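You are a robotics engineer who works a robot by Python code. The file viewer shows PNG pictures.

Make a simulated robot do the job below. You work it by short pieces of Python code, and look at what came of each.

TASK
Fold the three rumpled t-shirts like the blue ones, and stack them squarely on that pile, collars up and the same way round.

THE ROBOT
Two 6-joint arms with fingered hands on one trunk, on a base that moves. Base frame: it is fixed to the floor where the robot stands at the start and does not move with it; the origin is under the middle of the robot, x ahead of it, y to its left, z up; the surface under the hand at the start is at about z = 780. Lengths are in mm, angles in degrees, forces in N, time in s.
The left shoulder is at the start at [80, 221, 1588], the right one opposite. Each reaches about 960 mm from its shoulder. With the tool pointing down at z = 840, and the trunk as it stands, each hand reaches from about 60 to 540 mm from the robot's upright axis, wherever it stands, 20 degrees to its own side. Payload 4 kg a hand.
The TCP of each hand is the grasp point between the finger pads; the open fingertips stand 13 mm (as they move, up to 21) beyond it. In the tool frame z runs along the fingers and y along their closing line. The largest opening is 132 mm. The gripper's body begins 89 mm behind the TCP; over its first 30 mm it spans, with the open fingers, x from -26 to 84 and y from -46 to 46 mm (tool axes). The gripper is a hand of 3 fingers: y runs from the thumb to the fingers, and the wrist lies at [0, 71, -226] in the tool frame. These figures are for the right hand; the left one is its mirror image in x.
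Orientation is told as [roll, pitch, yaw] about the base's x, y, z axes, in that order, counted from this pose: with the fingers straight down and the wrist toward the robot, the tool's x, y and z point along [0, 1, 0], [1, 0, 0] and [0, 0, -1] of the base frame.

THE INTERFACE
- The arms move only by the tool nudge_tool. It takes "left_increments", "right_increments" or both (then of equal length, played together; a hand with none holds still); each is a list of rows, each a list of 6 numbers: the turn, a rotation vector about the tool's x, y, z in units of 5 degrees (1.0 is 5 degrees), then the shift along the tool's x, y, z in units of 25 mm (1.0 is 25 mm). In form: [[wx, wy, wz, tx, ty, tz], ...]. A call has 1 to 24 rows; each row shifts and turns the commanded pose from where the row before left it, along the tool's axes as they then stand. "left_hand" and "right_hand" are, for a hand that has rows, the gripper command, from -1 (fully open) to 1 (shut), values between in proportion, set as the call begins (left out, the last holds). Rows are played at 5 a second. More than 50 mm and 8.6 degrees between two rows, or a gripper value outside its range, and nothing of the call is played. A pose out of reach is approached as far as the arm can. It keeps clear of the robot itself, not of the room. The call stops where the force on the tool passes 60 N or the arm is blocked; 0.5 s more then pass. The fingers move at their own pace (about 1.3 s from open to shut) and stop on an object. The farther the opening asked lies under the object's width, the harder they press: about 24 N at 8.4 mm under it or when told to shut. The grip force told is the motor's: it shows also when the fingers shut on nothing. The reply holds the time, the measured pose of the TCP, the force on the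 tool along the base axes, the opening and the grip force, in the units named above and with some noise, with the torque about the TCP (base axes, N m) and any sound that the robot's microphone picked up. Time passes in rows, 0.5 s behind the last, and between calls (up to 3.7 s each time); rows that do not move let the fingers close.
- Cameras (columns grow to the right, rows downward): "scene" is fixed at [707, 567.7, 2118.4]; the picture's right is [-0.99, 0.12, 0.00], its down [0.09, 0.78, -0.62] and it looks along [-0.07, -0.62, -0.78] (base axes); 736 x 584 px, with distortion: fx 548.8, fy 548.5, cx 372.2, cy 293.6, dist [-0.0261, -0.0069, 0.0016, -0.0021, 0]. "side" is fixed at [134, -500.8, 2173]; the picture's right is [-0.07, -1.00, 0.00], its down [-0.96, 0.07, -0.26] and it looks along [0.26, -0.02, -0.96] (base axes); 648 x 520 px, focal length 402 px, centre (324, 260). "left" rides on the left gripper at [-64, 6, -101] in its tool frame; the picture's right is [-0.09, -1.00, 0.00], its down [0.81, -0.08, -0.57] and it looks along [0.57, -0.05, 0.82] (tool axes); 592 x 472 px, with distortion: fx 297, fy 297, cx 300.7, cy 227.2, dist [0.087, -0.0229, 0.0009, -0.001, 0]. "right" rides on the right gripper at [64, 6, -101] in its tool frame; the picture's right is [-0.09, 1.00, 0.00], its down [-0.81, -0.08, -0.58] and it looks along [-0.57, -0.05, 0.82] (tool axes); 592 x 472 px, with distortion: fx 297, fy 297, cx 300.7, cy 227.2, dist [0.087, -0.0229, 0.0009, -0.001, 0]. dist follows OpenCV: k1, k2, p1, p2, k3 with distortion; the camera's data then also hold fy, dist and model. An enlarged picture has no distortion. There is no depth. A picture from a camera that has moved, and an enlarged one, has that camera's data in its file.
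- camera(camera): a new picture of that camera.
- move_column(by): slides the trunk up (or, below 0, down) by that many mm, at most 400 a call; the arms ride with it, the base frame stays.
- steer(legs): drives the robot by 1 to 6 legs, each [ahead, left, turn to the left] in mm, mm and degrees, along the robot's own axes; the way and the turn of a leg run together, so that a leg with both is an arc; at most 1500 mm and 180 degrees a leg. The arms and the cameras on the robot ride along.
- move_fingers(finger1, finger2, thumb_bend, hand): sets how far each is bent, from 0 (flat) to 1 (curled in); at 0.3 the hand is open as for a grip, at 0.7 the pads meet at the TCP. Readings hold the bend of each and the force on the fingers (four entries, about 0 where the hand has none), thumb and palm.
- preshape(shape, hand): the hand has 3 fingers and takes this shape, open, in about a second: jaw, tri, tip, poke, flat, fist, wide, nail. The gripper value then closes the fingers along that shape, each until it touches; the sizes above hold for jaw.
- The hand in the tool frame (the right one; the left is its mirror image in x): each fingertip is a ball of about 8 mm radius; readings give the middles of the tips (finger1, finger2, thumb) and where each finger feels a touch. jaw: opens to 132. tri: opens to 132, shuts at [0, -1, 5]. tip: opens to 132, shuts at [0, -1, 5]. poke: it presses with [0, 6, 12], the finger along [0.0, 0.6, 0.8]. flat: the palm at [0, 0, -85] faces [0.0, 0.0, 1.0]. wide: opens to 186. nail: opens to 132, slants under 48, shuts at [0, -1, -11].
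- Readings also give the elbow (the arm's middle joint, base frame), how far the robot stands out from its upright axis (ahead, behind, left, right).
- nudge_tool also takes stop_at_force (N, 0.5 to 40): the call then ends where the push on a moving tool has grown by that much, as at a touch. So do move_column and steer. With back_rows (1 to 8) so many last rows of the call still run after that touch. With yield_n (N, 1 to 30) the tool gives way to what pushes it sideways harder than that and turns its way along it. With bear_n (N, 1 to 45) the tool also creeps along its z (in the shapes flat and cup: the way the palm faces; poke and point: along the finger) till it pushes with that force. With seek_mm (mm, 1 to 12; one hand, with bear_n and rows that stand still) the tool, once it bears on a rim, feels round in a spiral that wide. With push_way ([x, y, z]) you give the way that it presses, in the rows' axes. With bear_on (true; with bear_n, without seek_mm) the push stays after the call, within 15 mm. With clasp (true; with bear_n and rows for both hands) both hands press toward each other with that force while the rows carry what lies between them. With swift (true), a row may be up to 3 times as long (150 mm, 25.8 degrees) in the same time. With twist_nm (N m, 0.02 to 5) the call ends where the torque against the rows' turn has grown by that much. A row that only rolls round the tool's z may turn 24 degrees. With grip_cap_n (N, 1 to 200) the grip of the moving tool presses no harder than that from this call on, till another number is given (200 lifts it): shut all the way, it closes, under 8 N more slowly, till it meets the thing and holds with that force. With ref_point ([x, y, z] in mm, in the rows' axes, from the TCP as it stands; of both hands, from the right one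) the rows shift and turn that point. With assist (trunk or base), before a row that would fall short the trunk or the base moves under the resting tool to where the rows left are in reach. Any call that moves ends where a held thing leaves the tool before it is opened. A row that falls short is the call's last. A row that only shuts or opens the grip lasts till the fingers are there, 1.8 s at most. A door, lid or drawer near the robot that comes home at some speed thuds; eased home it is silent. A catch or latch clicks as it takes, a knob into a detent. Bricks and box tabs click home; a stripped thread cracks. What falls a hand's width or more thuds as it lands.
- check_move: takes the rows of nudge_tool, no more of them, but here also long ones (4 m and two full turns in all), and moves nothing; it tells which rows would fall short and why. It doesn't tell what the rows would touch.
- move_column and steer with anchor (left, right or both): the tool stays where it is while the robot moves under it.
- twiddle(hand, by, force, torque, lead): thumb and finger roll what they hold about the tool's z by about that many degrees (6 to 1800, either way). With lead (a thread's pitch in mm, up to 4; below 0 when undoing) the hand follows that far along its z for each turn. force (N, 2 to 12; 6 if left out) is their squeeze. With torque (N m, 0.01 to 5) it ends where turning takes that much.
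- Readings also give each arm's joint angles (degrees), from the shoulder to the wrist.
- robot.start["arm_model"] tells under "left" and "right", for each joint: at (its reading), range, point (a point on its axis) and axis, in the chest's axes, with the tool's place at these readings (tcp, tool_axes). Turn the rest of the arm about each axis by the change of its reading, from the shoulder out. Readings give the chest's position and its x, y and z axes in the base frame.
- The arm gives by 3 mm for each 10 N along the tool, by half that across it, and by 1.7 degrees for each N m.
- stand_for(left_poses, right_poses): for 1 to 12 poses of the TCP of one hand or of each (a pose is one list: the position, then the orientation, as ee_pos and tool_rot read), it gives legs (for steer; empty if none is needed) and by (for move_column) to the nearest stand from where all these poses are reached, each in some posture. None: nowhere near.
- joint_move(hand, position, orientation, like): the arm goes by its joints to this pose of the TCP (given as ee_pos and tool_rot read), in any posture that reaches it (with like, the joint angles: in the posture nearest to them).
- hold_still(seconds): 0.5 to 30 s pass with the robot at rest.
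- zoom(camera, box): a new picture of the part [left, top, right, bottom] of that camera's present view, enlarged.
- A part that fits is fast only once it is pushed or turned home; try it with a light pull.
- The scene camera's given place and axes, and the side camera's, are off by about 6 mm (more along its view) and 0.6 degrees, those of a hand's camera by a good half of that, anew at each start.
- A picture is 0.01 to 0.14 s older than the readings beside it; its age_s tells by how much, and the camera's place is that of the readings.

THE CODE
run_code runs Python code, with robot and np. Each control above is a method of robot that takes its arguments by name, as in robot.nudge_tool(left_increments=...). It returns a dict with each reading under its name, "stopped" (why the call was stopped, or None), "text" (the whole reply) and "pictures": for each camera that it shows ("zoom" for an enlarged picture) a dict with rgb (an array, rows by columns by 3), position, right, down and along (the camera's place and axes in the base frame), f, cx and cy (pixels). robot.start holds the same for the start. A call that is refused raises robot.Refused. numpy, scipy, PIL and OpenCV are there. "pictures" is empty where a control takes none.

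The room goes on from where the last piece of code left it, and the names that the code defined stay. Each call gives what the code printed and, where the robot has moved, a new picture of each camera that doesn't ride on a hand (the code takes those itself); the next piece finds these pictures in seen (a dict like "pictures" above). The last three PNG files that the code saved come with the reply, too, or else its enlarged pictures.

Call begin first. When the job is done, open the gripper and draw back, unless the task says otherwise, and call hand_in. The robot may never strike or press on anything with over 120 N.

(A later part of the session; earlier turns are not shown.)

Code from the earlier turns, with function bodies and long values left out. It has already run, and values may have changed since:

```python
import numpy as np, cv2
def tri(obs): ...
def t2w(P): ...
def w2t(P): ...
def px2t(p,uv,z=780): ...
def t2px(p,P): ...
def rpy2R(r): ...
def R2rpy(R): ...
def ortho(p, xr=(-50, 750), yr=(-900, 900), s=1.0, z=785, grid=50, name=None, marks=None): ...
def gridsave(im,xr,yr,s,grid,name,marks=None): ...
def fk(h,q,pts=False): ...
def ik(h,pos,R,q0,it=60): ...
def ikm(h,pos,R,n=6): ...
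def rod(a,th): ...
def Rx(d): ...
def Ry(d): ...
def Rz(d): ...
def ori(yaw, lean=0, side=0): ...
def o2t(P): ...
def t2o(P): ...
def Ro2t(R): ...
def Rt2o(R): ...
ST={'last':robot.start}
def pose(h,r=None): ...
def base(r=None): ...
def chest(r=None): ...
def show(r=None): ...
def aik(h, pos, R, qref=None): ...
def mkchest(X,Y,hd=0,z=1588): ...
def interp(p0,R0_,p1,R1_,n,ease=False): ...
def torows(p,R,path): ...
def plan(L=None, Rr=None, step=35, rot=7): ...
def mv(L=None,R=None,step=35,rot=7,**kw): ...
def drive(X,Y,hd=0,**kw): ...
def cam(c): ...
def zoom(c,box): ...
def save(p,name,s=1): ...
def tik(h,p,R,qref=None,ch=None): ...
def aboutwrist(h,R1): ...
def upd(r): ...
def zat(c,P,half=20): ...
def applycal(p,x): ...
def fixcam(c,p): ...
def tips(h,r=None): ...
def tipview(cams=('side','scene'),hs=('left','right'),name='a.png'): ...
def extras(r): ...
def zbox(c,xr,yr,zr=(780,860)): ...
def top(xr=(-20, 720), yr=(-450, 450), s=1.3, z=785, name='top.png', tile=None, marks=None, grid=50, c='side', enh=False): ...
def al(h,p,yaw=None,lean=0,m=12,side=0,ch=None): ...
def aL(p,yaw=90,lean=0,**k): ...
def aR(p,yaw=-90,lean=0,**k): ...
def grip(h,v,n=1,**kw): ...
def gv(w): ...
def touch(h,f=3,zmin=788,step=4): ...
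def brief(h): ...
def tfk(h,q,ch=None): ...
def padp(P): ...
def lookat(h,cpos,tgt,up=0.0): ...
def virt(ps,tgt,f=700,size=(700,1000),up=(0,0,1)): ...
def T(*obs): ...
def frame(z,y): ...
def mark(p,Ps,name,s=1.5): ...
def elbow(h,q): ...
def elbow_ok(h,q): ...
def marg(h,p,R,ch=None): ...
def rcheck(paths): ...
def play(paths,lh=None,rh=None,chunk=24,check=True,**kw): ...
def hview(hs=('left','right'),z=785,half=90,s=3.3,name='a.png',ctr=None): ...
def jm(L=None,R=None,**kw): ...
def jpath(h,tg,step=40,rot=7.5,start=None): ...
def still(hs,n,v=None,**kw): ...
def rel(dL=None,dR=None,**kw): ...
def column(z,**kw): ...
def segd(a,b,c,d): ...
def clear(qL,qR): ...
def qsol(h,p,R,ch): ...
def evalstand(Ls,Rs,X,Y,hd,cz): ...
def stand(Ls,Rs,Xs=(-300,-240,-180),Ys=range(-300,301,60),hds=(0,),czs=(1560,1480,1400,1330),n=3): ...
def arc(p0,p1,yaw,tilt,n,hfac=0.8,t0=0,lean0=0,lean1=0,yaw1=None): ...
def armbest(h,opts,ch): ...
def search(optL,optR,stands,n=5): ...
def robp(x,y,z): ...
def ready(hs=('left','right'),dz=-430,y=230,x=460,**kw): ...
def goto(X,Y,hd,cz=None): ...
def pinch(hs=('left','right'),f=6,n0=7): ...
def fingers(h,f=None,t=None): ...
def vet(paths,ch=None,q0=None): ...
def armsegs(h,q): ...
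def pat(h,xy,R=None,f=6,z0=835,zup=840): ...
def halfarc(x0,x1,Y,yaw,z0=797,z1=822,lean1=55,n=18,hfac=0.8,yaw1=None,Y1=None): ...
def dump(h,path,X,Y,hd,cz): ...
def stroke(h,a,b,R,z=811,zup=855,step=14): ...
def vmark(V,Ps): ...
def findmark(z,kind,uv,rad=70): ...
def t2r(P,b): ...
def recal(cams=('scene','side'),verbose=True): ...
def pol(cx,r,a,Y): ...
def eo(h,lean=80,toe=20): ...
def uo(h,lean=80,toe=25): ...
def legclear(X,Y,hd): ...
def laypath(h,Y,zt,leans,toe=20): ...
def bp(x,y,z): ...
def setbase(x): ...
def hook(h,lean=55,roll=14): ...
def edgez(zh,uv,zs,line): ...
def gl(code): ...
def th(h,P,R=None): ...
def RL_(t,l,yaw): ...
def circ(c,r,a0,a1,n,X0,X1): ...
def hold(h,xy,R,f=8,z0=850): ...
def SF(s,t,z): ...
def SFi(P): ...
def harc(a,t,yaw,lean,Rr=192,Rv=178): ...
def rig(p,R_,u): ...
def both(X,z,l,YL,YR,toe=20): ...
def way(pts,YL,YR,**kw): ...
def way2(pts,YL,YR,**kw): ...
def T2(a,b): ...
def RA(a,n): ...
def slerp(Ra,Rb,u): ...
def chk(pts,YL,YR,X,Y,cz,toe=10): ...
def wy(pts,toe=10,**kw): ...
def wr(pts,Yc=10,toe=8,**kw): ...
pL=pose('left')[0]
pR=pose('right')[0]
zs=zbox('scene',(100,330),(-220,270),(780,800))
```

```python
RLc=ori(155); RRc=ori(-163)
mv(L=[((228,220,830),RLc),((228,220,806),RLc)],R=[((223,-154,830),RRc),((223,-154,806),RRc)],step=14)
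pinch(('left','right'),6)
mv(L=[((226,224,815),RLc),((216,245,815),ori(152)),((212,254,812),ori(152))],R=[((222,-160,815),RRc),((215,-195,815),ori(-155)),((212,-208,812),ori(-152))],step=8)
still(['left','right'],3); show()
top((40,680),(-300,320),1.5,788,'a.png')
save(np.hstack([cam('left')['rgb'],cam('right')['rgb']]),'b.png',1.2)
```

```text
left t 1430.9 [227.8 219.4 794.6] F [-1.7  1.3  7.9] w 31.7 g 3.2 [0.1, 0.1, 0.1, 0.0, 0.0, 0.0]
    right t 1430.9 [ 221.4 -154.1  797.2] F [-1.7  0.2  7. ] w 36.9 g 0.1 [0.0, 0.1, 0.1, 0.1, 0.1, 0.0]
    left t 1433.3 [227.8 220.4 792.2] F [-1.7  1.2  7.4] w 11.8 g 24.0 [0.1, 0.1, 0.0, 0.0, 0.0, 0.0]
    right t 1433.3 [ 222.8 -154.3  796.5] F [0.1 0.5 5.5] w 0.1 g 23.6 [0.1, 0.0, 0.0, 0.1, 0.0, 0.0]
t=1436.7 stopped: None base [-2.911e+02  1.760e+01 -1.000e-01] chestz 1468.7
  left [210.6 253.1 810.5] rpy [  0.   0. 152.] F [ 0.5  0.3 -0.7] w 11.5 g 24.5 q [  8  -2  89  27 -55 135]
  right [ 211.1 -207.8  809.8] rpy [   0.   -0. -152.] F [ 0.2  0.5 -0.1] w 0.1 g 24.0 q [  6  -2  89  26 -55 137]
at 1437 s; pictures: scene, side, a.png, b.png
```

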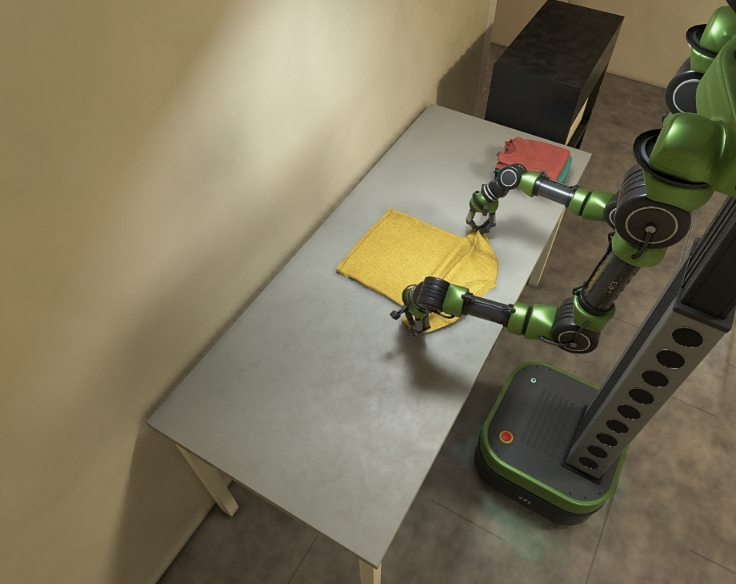

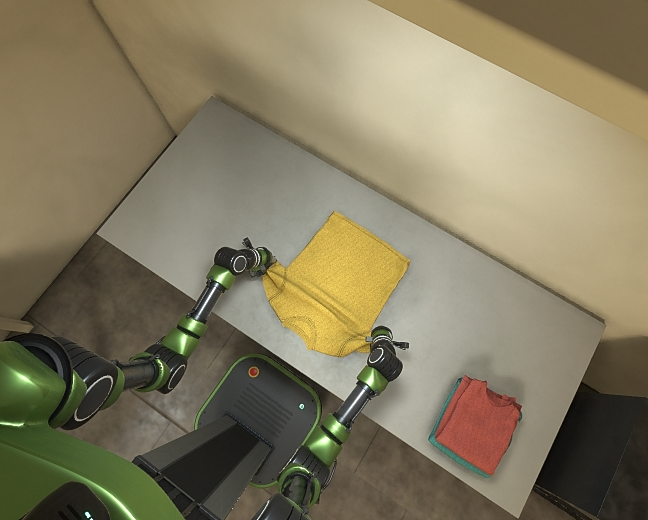

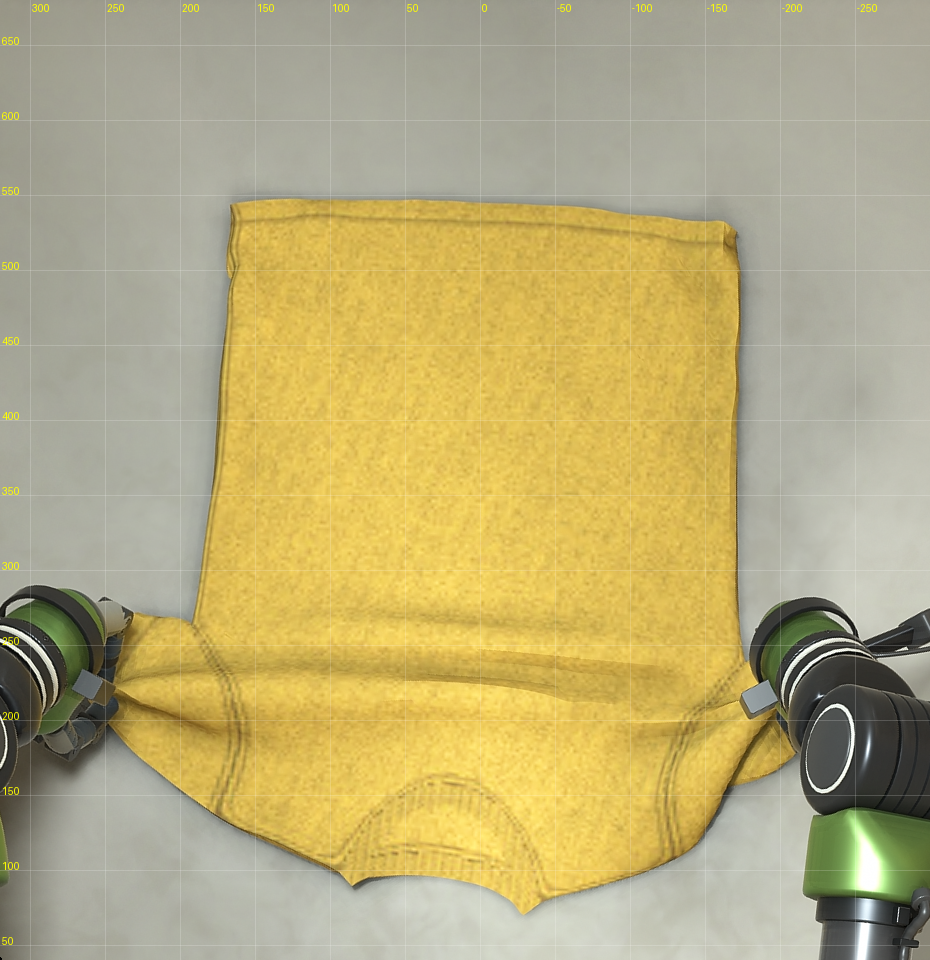

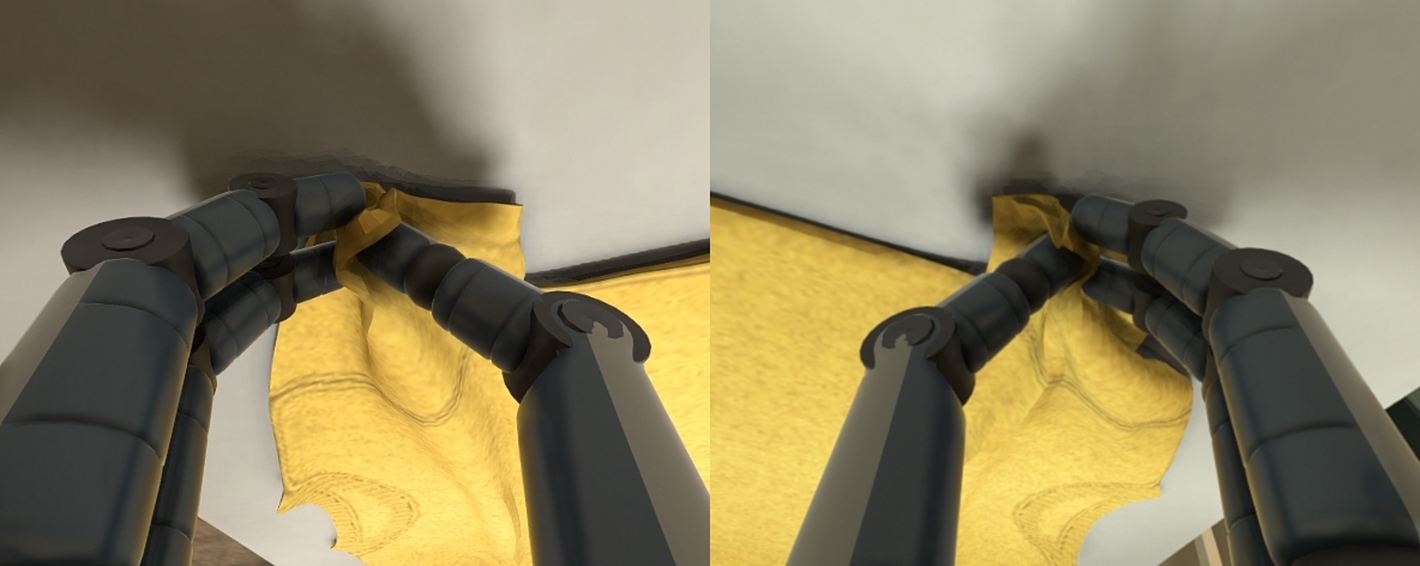

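```python
mv(L=[((212,249,799),ori(152))],R=[((210,-203,799),ori(-152))],step=5)
grip(['left','right'],gv(48),5)
pL=pose('left')[0]; pR=pose('right')[0]
mv(L=[(pL+[0,0,25],None),(pL+[-20,40,110],None)],R=[(pR+[0,0,25],None),(pR+[-20,-40,110],None)],step=16)
jm(L=((170,390,960),ori(120,10)),R=((170,-330,980),ori(-120,10)))
top((40,680),(-300,320),1.5,788,'a.png')
zs=zbox('scene',(100,560),(-260,290),(780,800)); save(zs,'b.png',1.3)
```

```text
at 1444 s; pictures: scene, side, a.png, b.png
```

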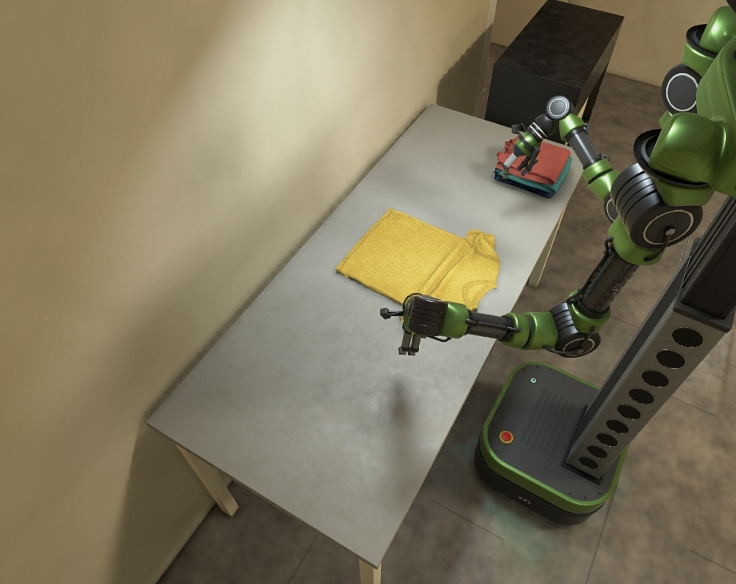

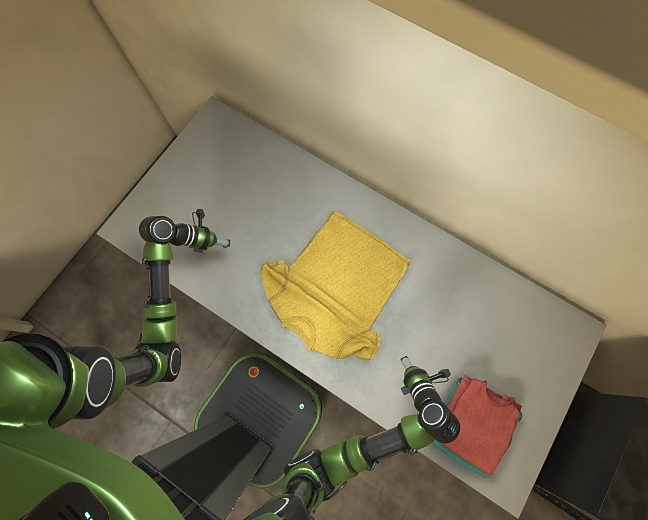

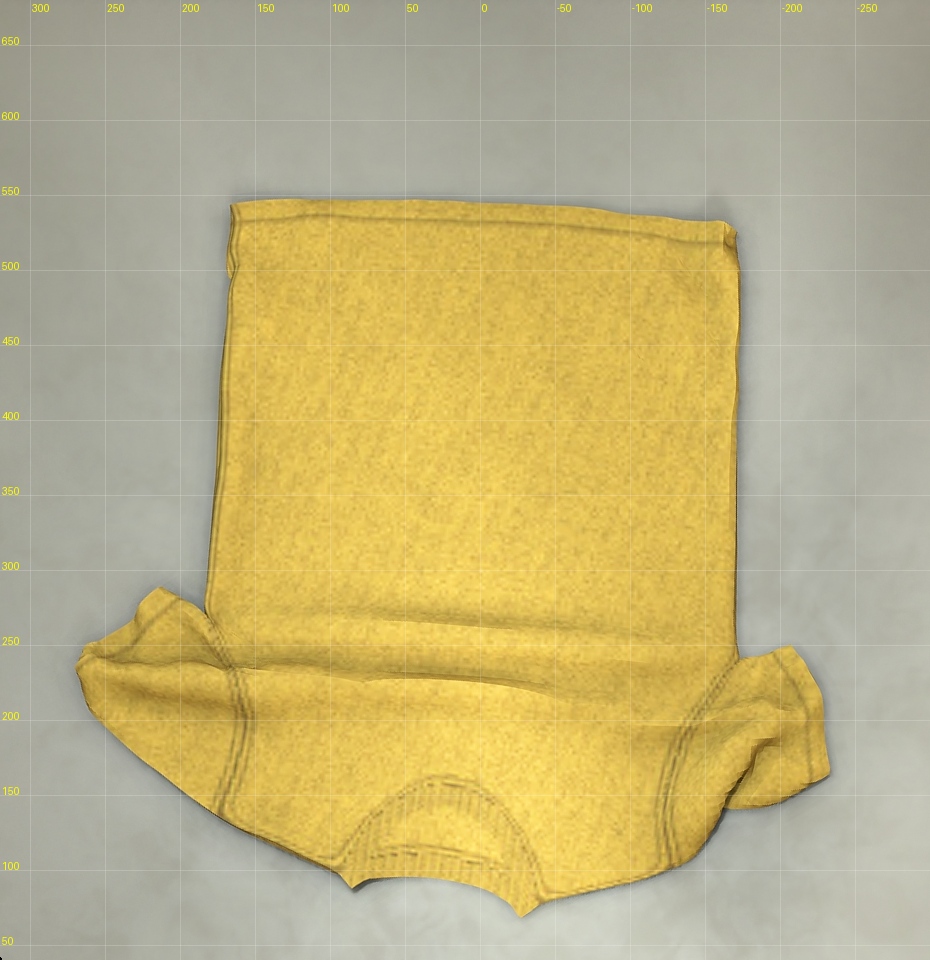

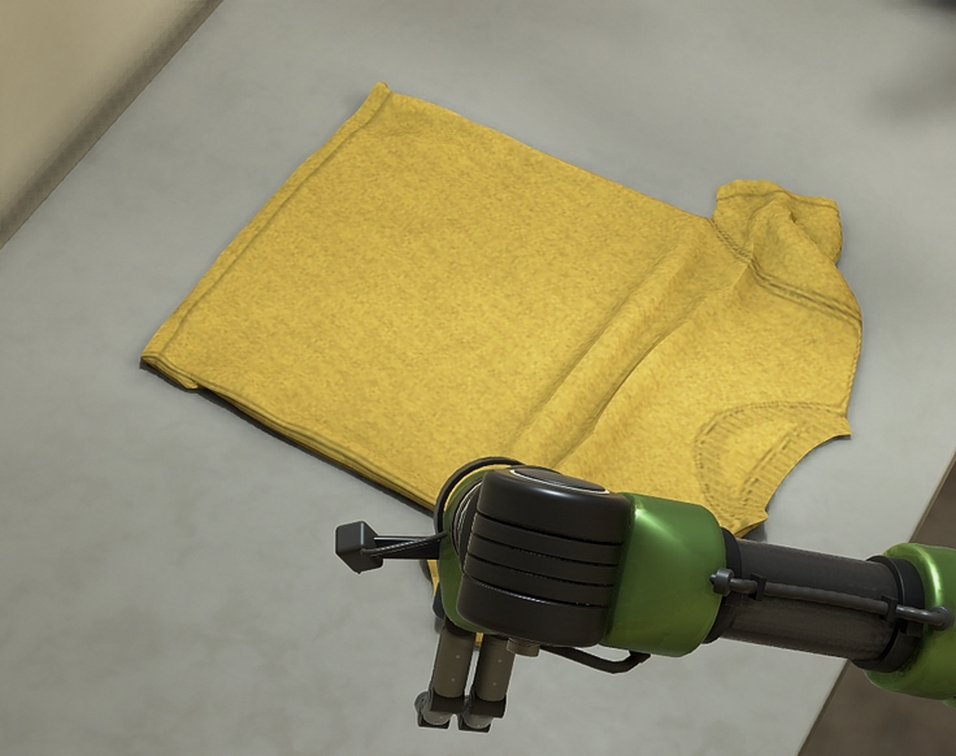

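```python
RLc=ori(105); RRc=ori(-100)
jm(L=((142,138,870),RLc),R=((114,-92,870),RRc),lh=gv(30),rh=gv(30))
mv(L=[((142,138,825),RLc),((142,138,804),RLc)],R=[((114,-92,825),RRc),((114,-92,804),RRc)],step=14)
still(['left','right'],7,bear_n=4); brief('left'); brief('right')
zl=pose('left')[0][2]-1.0; zr=pose('right')[0][2]-1.0
mv(L=[((103,121,zl),ori(110))],R=[((97,-111,zr),ori(-95))],step=5)
brief('left'); brief('right')
pL=pose('left')[0]; pR=pose('right')[0]
mv(L=[(pL+[0,0,25],None),(pL+[0,40,110],None)],R=[(pR+[0,0,25],None),(pR+[0,-40,110],None)],step=16)
jm(L=((130,400,980),ori(120,10)),R=((150,-330,980),ori(-120,10)))
top((20,660),(-300,320),1.5,788,'a.png')
zs=zbox('scene',(100,560),(-260,290),(780,800)); save(zs,'b.png',1.3)
```

```text
left t 1450.3 [142.5 140.1 797.8] F [-0.5  0.8  2.8] w 30.1 g 0.0 [0.1, 0.0, 0.1, 0.1, 0.0, 0.0]
    right t 1450.3 [114.  -92.6 797.3] F [-0.1 -0.6  1.2] w 29.8 g 0.0 [0.0, 0.0, 0.1, 0.0, 0.1, 0.0]
    left t 1452.7 [103.9 120.6 795.1] F [1.2 1.  5.4] w 29.9 g 0.0 [0.0, 0.1, 0.1, 0.0, 0.0, 0.0]
    right t 1452.7 [  97.2 -111.1  795.5] F [1.  0.8 1.9] w 30.1 g 0.1 [0.1, 0.1, 0.1, 0.1, 0.0, 0.0]
at 1457 s; pictures: scene, side, a.png, b.png
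```

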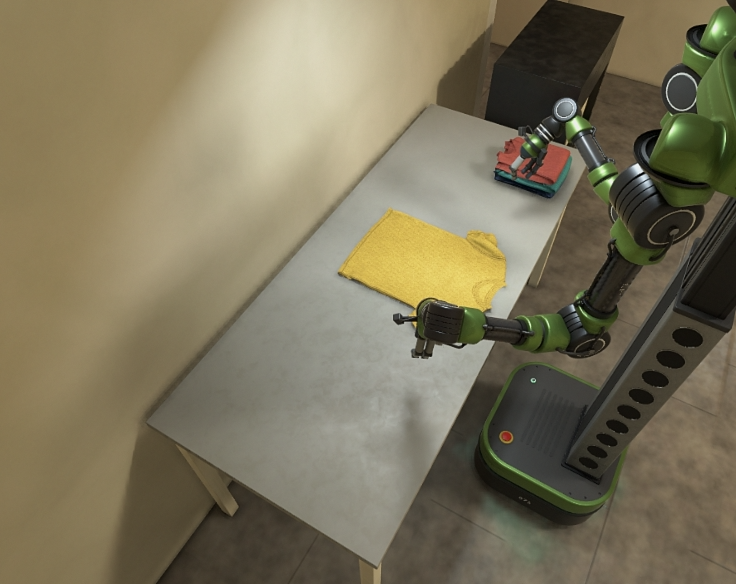

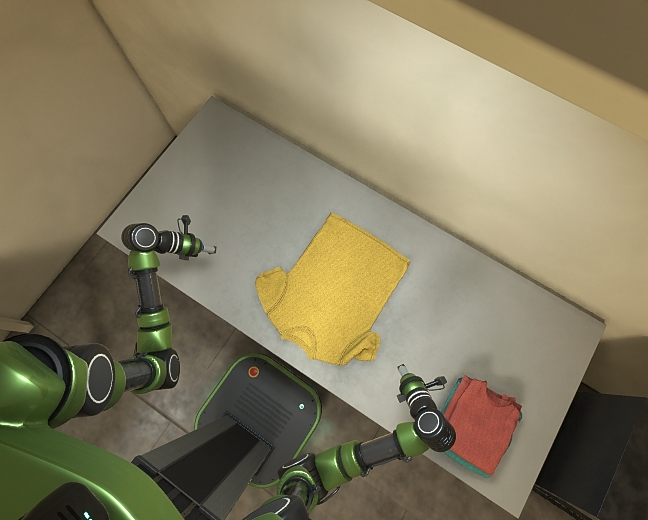

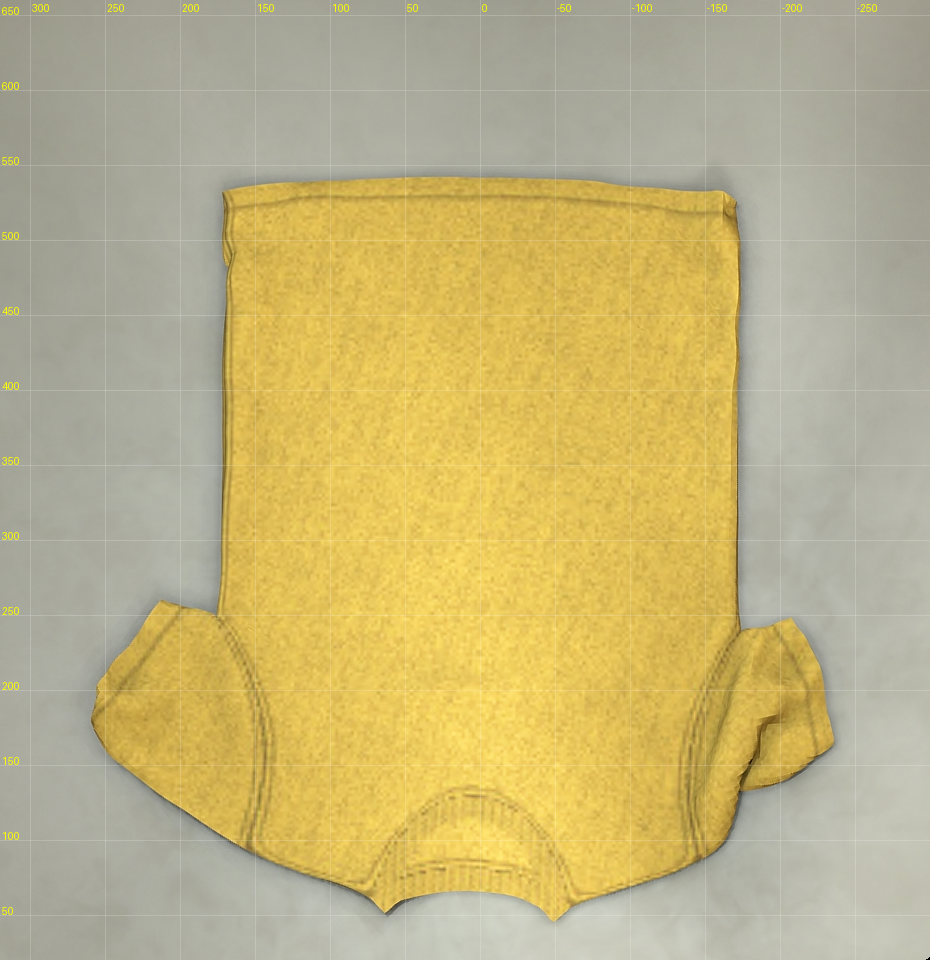

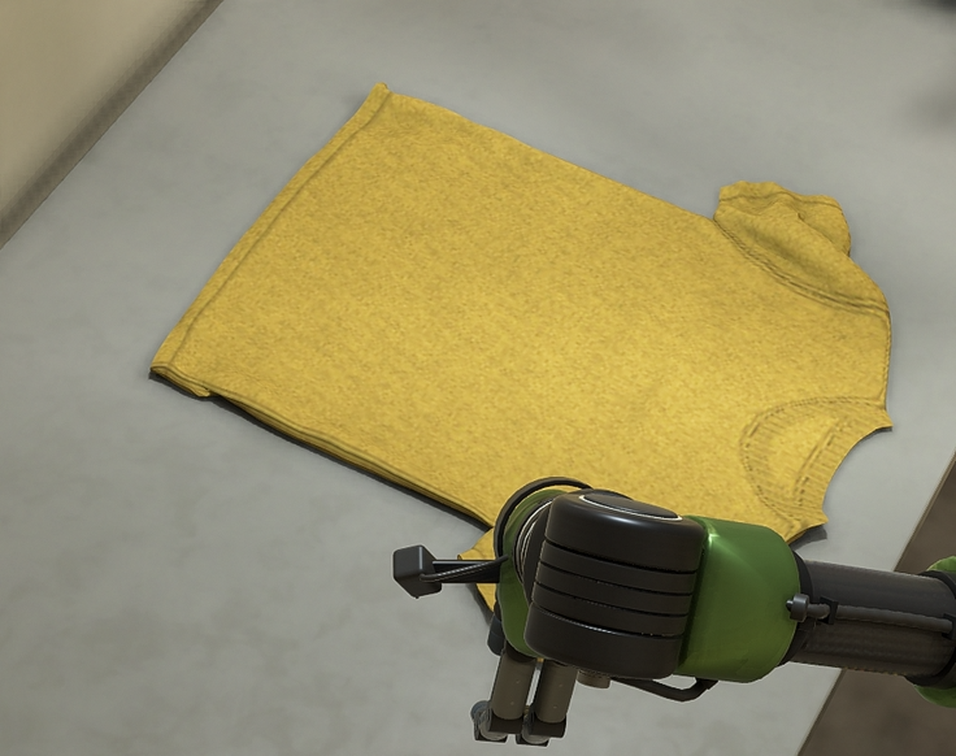

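```python
RRc=ori(-150)
jm(R=((170,-214,860),RRc),rh=1)
mv(R=[((170,-214,825),RRc),((170,-214,803),RRc)],step=14)
still(['right'],8,bear_n=5); brief('right')
zr=pose('right')[0][2]-0.5
mv(R=[((167,-232,zr),RRc),((166,-247,zr),ori(-156))],step=4)
brief('right')
pR=pose('right')[0]
mv(R=[(pR+[0,0,25],None),(pR+[0,-30,110],None)],step=16)
jm(R=((150,-350,990),ori(-120,10)))
top((20,660),(-300,320),1.5,788,'a.png')
```

```text
right t 1462.6 [ 171.  -213.7  793.7] F [-2.3 -0.7  5.7] w 0.0 g 23.9 [0.0, 0.1, 0.1, 0.0, 0.1, 0.0]
    right t 1464.8 [ 166.8 -244.6  795.2] F [-0.2  1.4  5.8] w 0.0 g 23.7 [0.0, 0.1, 0.0, 0.0, 0.0, 0.0]
at 1469 s; pictures: scene, side, a.png
```

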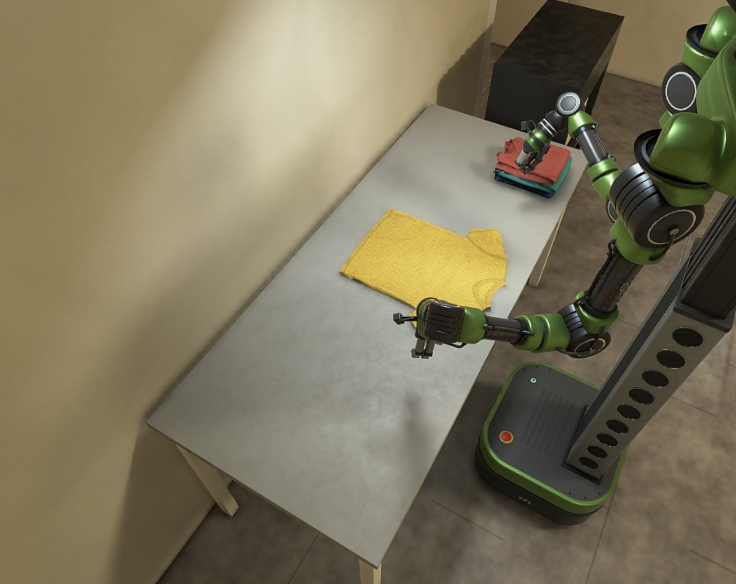

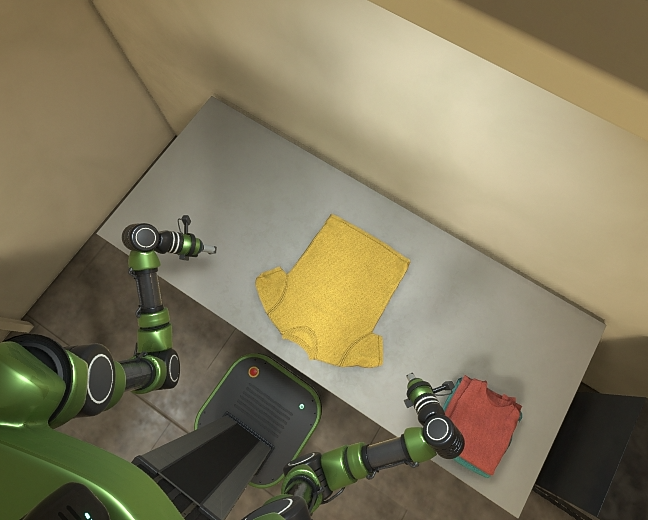

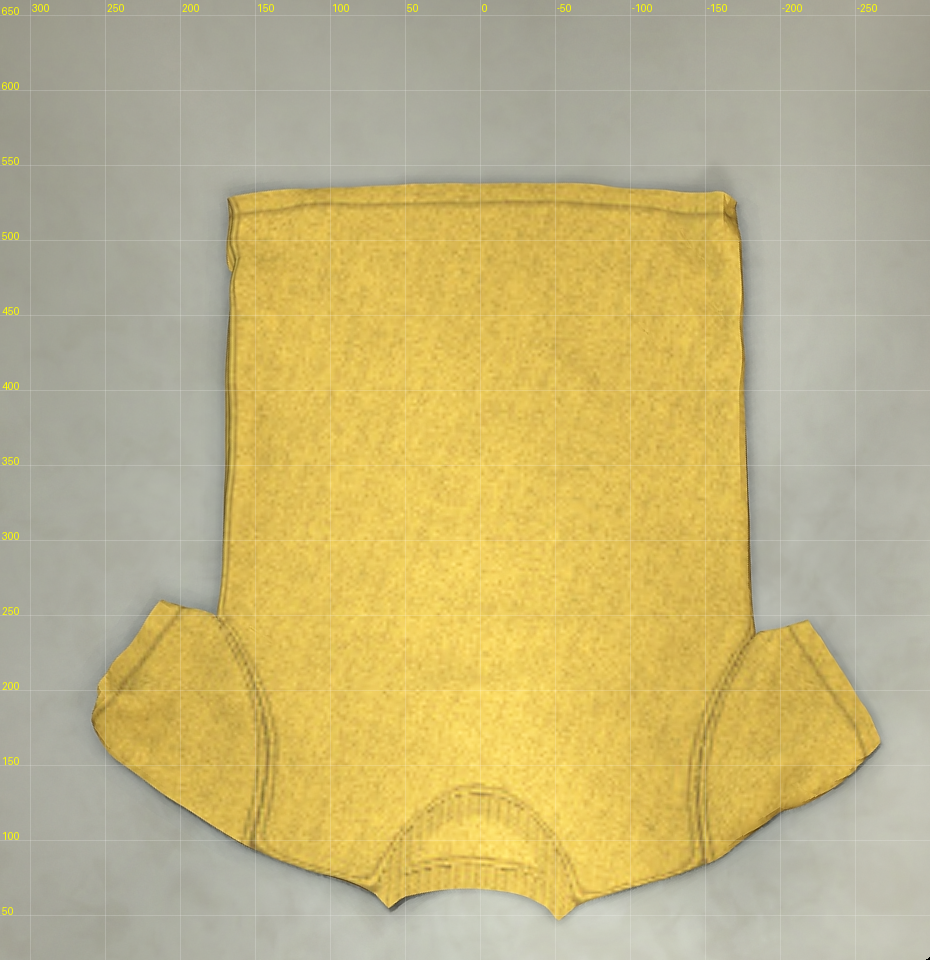

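```python
def foldpath(P0,c,yaw,tilt,zend,n=10,rv=1.0,X1=None,z0=795):
    r=P0[1]-c; X1=P0[0] if X1 is None else X1; out=[]
    for i in range(1,n+1):
        u=i/n; a=np.pi*u
        out.append((np.array([P0[0]+(X1-P0[0])*u,c+r*np.cos(a),z0+(zend-z0)*u+rv*abs(r)*np.sin(a)]),Rx(tilt*u)@ori(yaw)))
    return out
Lp=foldpath((508,137),100,90,32,808,rv=1.15); Rp=foldpath((178,222),100,-105,32,808,rv=0.93)
L0=[(np.array([508,137,795.]),ori(90))]; R0_=[(np.array([178,222,795.]),ori(-105))]
for st in [(-160,225,-40,1480),(-180,225,-40,1480),(-190,215,-40,1470),(-180,240,-42,1500),(-200,225,-40,1460)]:
    print(st,evalstand(L0+Lp,R0_+Rp,*st))
```

```text
(-160, 225, -40, 1480) (-1, 0)
(-180, 225, -40, 1480) (-1, 0)
(-190, 215, -40, 1470) (-1, 0)
(-180, 240, -42, 1500) (-1, 0)
(-200, 225, -40, 1460) (-1, 0)
at 1469 s; pictures: none, as the robot has not moved
```

```python
def diag(Ls,Rs,X,Y,hd,cz):
    ch=(np.array([X,Y,cz])+Rz(hd)@np.array([8,0,0.]),Rz(hd))
    for h,l in(('left',Ls),('right',Rs)):
        for p,R in l:
            q,g=qsol(h,p,R,ch); print(h,np.round(p),None if q is None else np.round(q),round(g,1))
diag(L0+Lp[1::2],R0_+Rp[1::2],-160,225,-40,1480)
res=[]
for X in (-140,-170,-200):
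  for Y in (150,200,250,300):
    for hd in (-25,-35,-45):
      for cz in (1440,1480,1520):
        m,c=evalstand(L0+Lp[1::2],R0_+Rp[1::2],X,Y,hd,cz)
        if m>0: res.append((round(min(m,c/4),1),round(m,1),round(c),X,Y,hd,cz))
for r_ in sorted(res)[::-1][:10]: print(r_)
```

```text
left [508. 137. 795.] [ 24.  19.   0.  58.  41. -70.  94.] 45.2
left [508. 130. 823.] [ 20.  19.   0.  64.  33. -73. 103.] 41.7
left [508. 111. 841.] [ 16.  21.   0.  64.  25. -75. 110.] 40.0
left [508.  89. 843.] [ 11.  25.   0.  58.  19. -74. 116.] 41.0
left [508.  70. 830.] [  7.  32.   0.  45.  13. -69. 120.] 43.1
left [508.  63. 808.] None -99
right [178. 222. 795.] [-61.   9.   0.  72.  37. -60. 113.] 46.1
right [178. 199. 864.] [-55.   5.   0.  87.  42. -72. 114.] 43.2
right [178. 138. 908.] [-43.   3.   0.  95.  51. -83. 109.] 31.8
right [178.  62. 911.] [-29.   4.   0.  92.  59. -93. 101.] 22.1
right [178.   1. 872.] [-18.   8.   0.  77.  64. -98.  88.] 16.8
right [178. -22. 808.] [-13.  17.   0.  50.  66. -97.  71.] 17.6
(np.float64(16.3), np.float64(17.3), 65, -140, 200, -35, 1480)
(np.float64(16.1), np.float64(21.8), 65, -140, 200, -45, 1520)
(np.float64(13.5), np.float64(13.5), 73, -140, 250, -45, 1480)
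(np.float64(12.5), np.float64(12.5), 56, -140, 150, -35, 1520)
(np.float64(12.5), np.float64(12.5), 53, -170, 250, -45, 1440)
(np.float64(11.4), np.float64(20.3), 46, -170, 200, -45, 1480)
(np.float64(11.1), np.float64(16.4), 44, -170, 200, -35, 1440)
(np.float64(10.8), np.float64(14.4), 43, -140, 200, -35, 1440)
(np.float64(10.4), np.float64(10.4), 53, -140, 250, -45, 1440)
(np.float64(10.2), np.float64(18.5), 41, -140, 200, -45, 1480)
at 1469 s; pictures: none, as the robot has not moved
```

```python
print(evalstand(L0+Lp,R0_+Rp,-142,205,-38,1485))
b=base()
jm(L=((b[0]+480,b[1]+230,1010),ori(110,20)),R=((b[0]+440,b[1]-200,1010),ori(-100,20)))
goto(-142,205,-38,1485); recal(cams=('side',)); print(base())
jm(L=((508,137,865),ori(90)),R=((178,222,865),ori(-105)),lh=gv(36),rh=gv(36))
hview(z=785,half=90,s=3.6,name='a.png')
tipview(name='b.png')
show()
```

```text
(np.float64(17.21089319055173), np.float64(58.93894039094431))
recal ['led'] [ 2.44 -1.36  0.  ]
[-141.83683279  203.16981634  -38.43060282]
t=1479.4 stopped: None base [-141.8  203.2  -38.3] chestz 1483.9
  left [508.  139.  862.9] rpy [ 0.  0. 90.] F [-0.7 -1.1  0.3] w 36.0 g 0.0 q [ 24  13  77  39 -81 101]
  right [176.9 222.8 866.7] rpy [   0.   -0. -105.] F [ 0.7  0.7 -0.4] w 36.9 g 0.0 q [-64   5  88  32 -68 124]
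at 1479 s; pictures: scene, side, a.png, b.png
```

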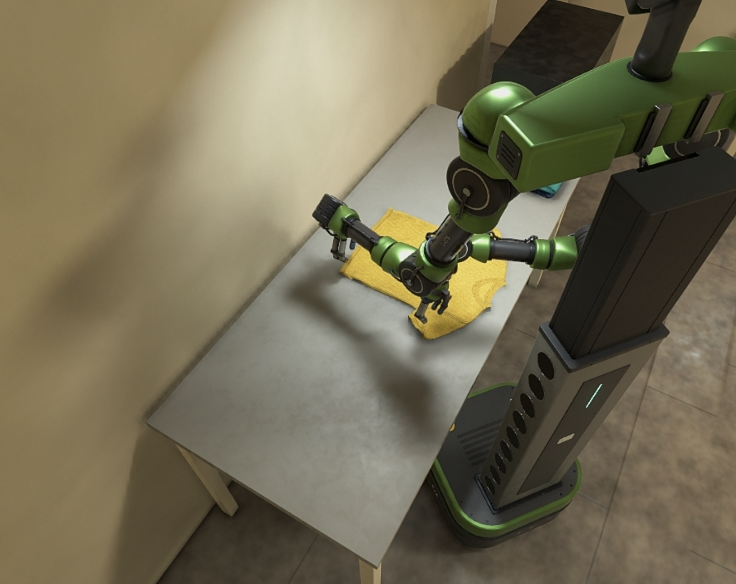

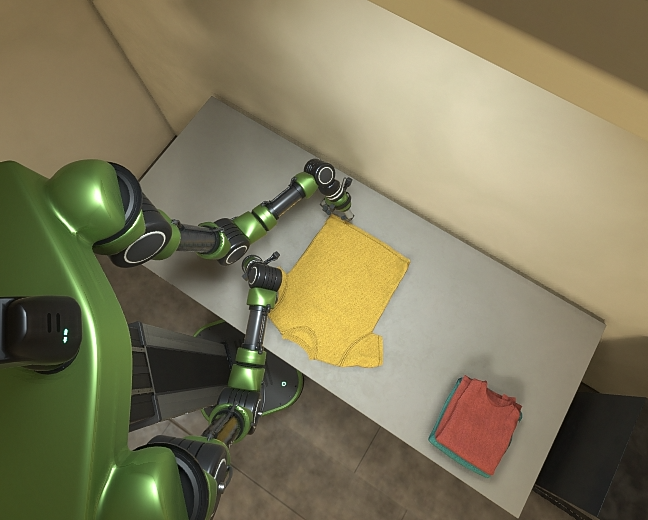

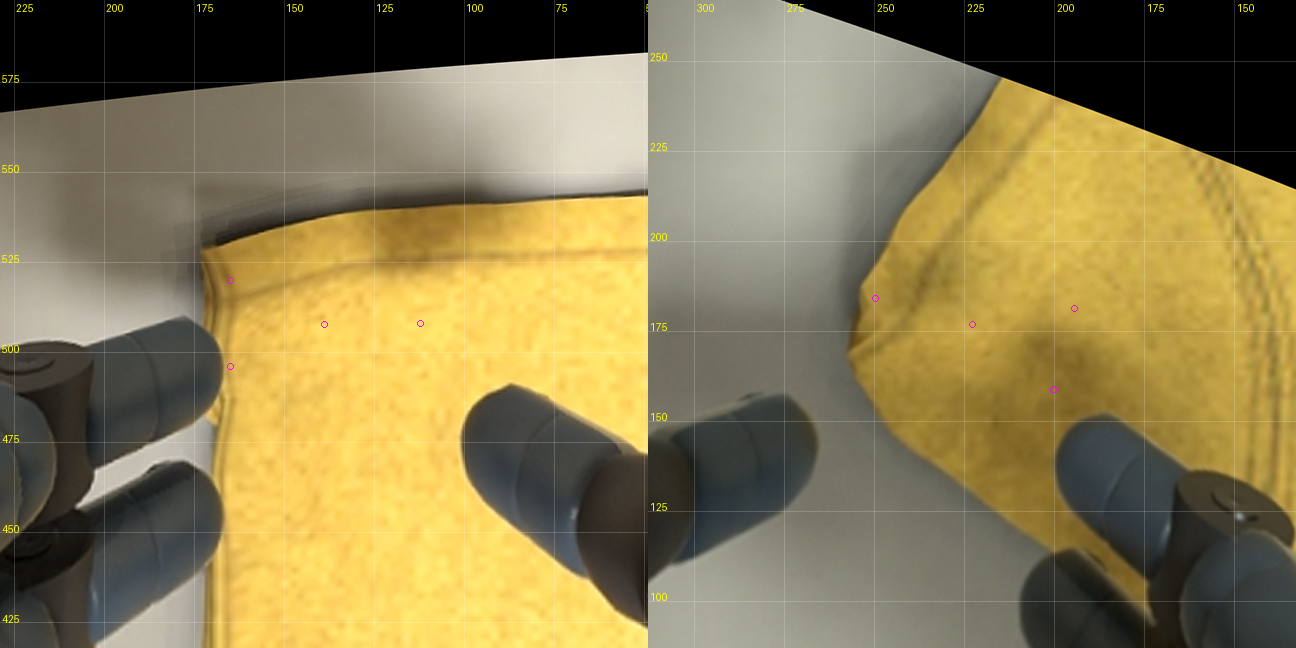

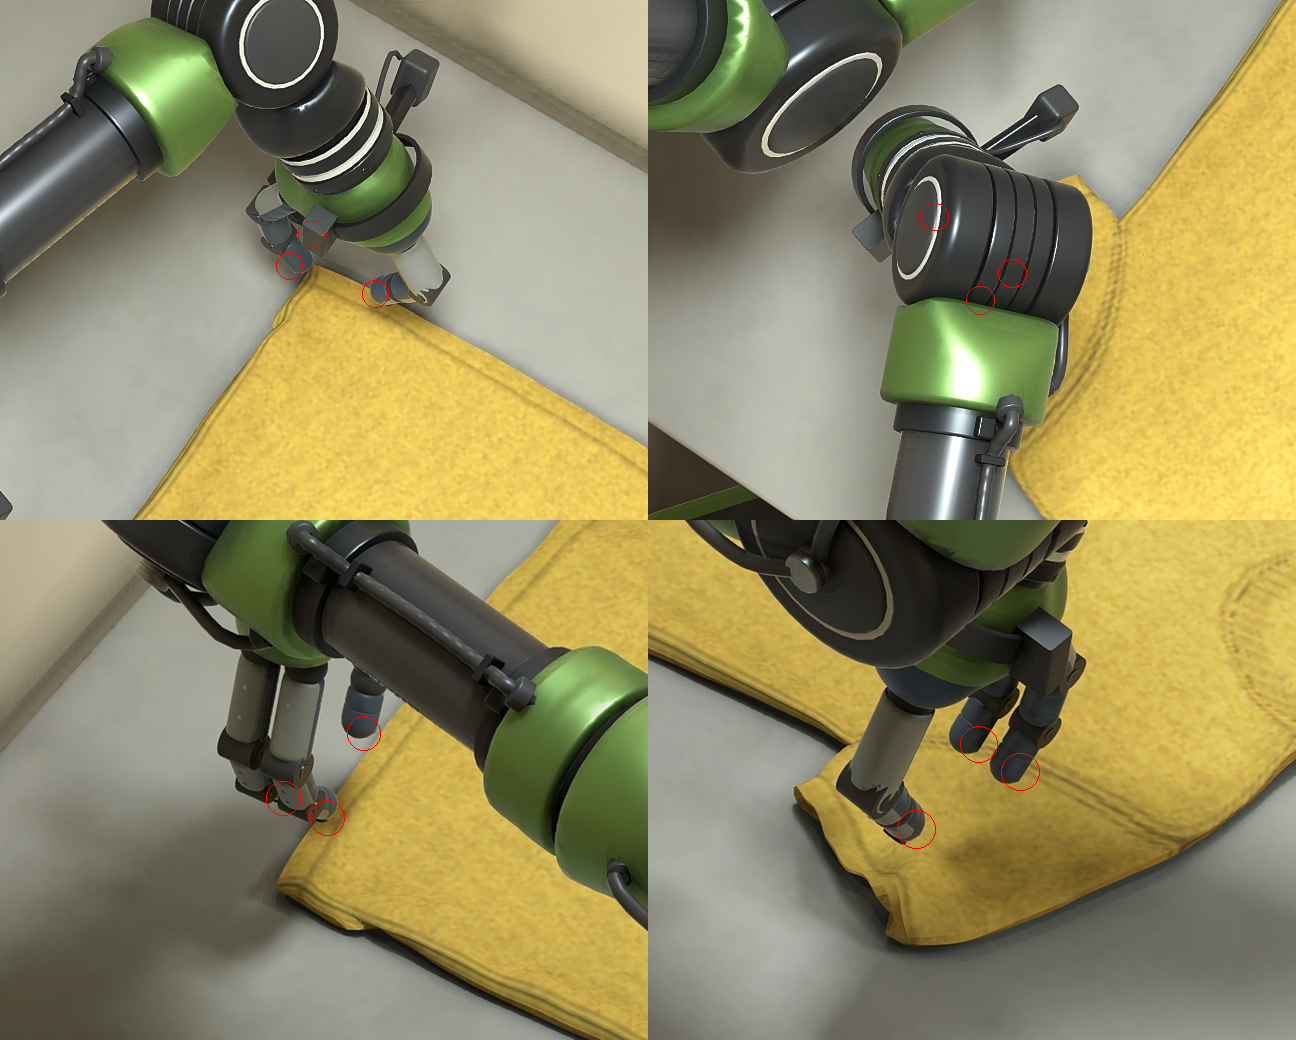

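```python
PL=(507,138); PR=(170,219)
mv(L=[((*PL,828),ori(90)),((*PL,805),ori(90))],R=[((*PR,828),ori(-105)),((*PR,805),ori(-105))],step=14)
pinch(('left','right'),6)
Lp=foldpath(PL,101,90,32,808,rv=1.15); Rp=foldpath(PR,99,-105,32,808,rv=0.93)
mv(L=Lp[:5],R=Rp[:5],step=18)
still(['left','right'],2)
zs=zbox('scene',(50,560),(0,260),(780,900)); save(zs,'a.png',1.3)
zd=zbox('side',(50,560),(-100,260),(780,860)); save(zd,'b.png',1.3)
save(np.hstack([cam('left')['rgb'],cam('right')['rgb']]),'c.png',1.2)
```

```text
left t 1483.4 [507.  137.3 795.4] F [-1.6  0.7  6.2] w 36.6 g 0.0 [0.0, 0.0, 0.0, 0.0, 0.0, 0.0]
    right t 1483.4 [169.2 218.5 796.8] F [0.2 0.1 6.4] w 34.2 g 0.1 [0.0, 0.1, 0.0, 0.1, 0.0, 0.1]
    left t 1485.4 [507.  134.9 795.8] F [-0.6  2.   8.6] w 0.0 g 7.9 [0.0, 0.0, 0.0, 0.1, 0.1, 0.1]
    right t 1485.4 [169.3 218.5 798.6] F [ 0.1 -1.2  6.2] w 0.2 g 20.5 [0.0, 0.0, 0.0, 0.1, 0.0, 0.1]
at 1490 s; pictures: scene, side, a.png, b.png, c.png
```

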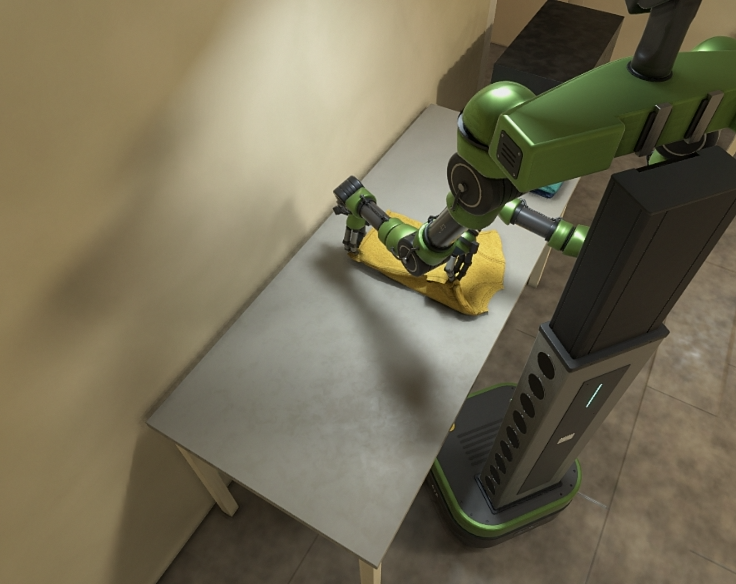

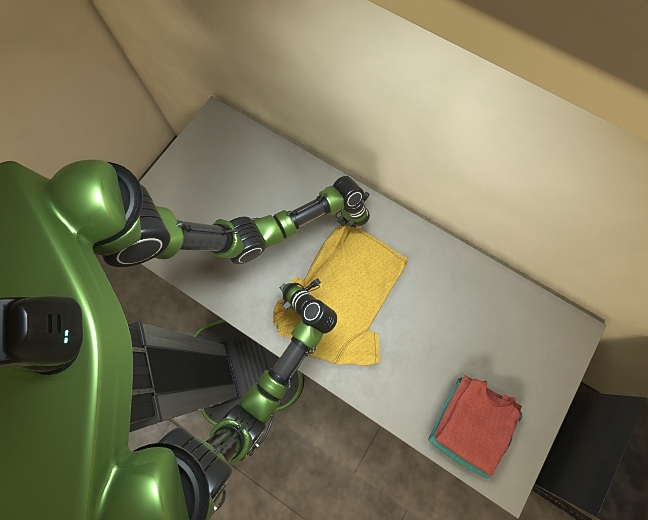

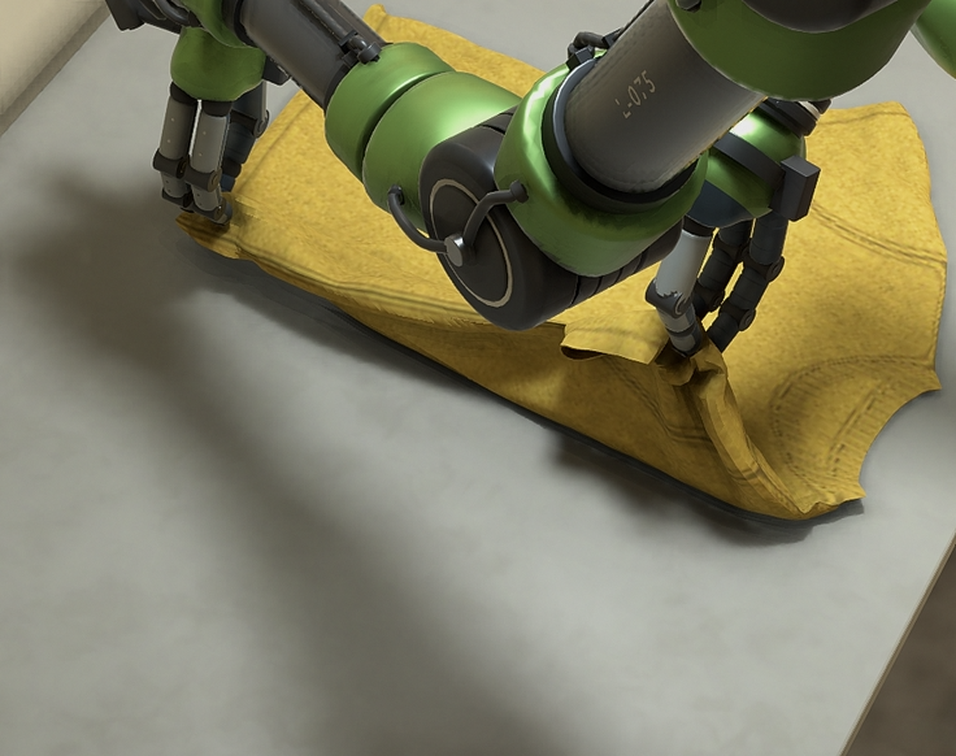

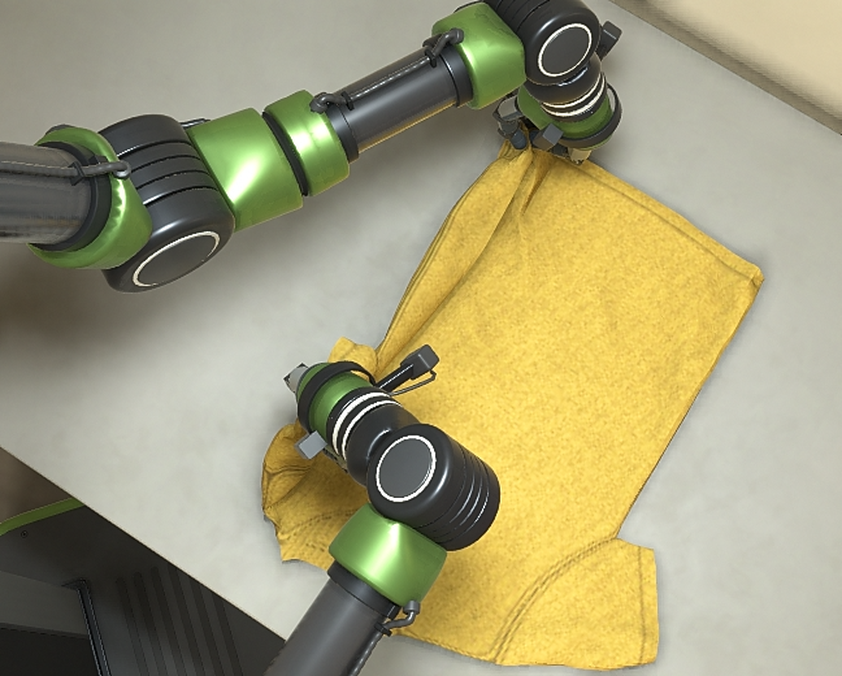

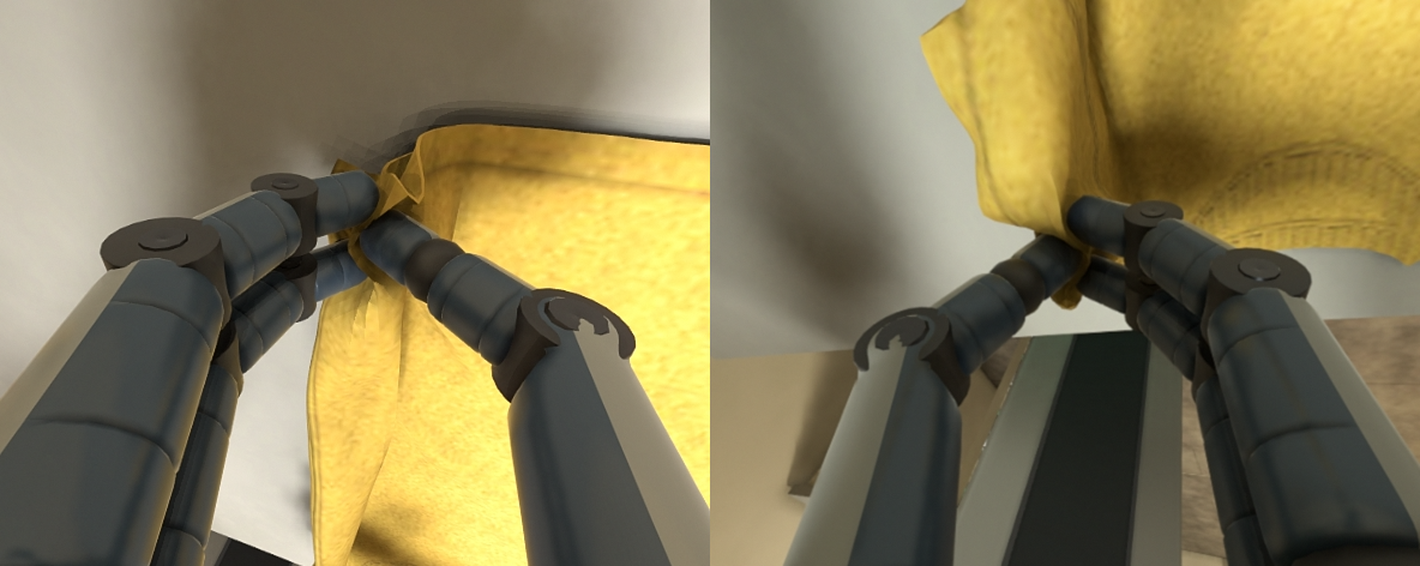

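```python
top((20,660),(-300,320),1.5,788,'a.png'); show()
```

```text
t=1490.2 stopped: None base [-141.8  203.2  -38.3] chestz 1485.4
  left [506.9 101.7 841.6] rpy [  0. -16.  90.] F [ 0.  -0.7 -1.2] w 0.0 g 24.5 q [ 12  19  66  22 -76 112]
  right [169.1  99.2 908. ] rpy [  -4.   15. -106.] F [-0.6  0.1  0.5] w 0.2 g 24.0 q [-37  -2  98  54 -85 106]
at 1490 s; pictures: a.png
```

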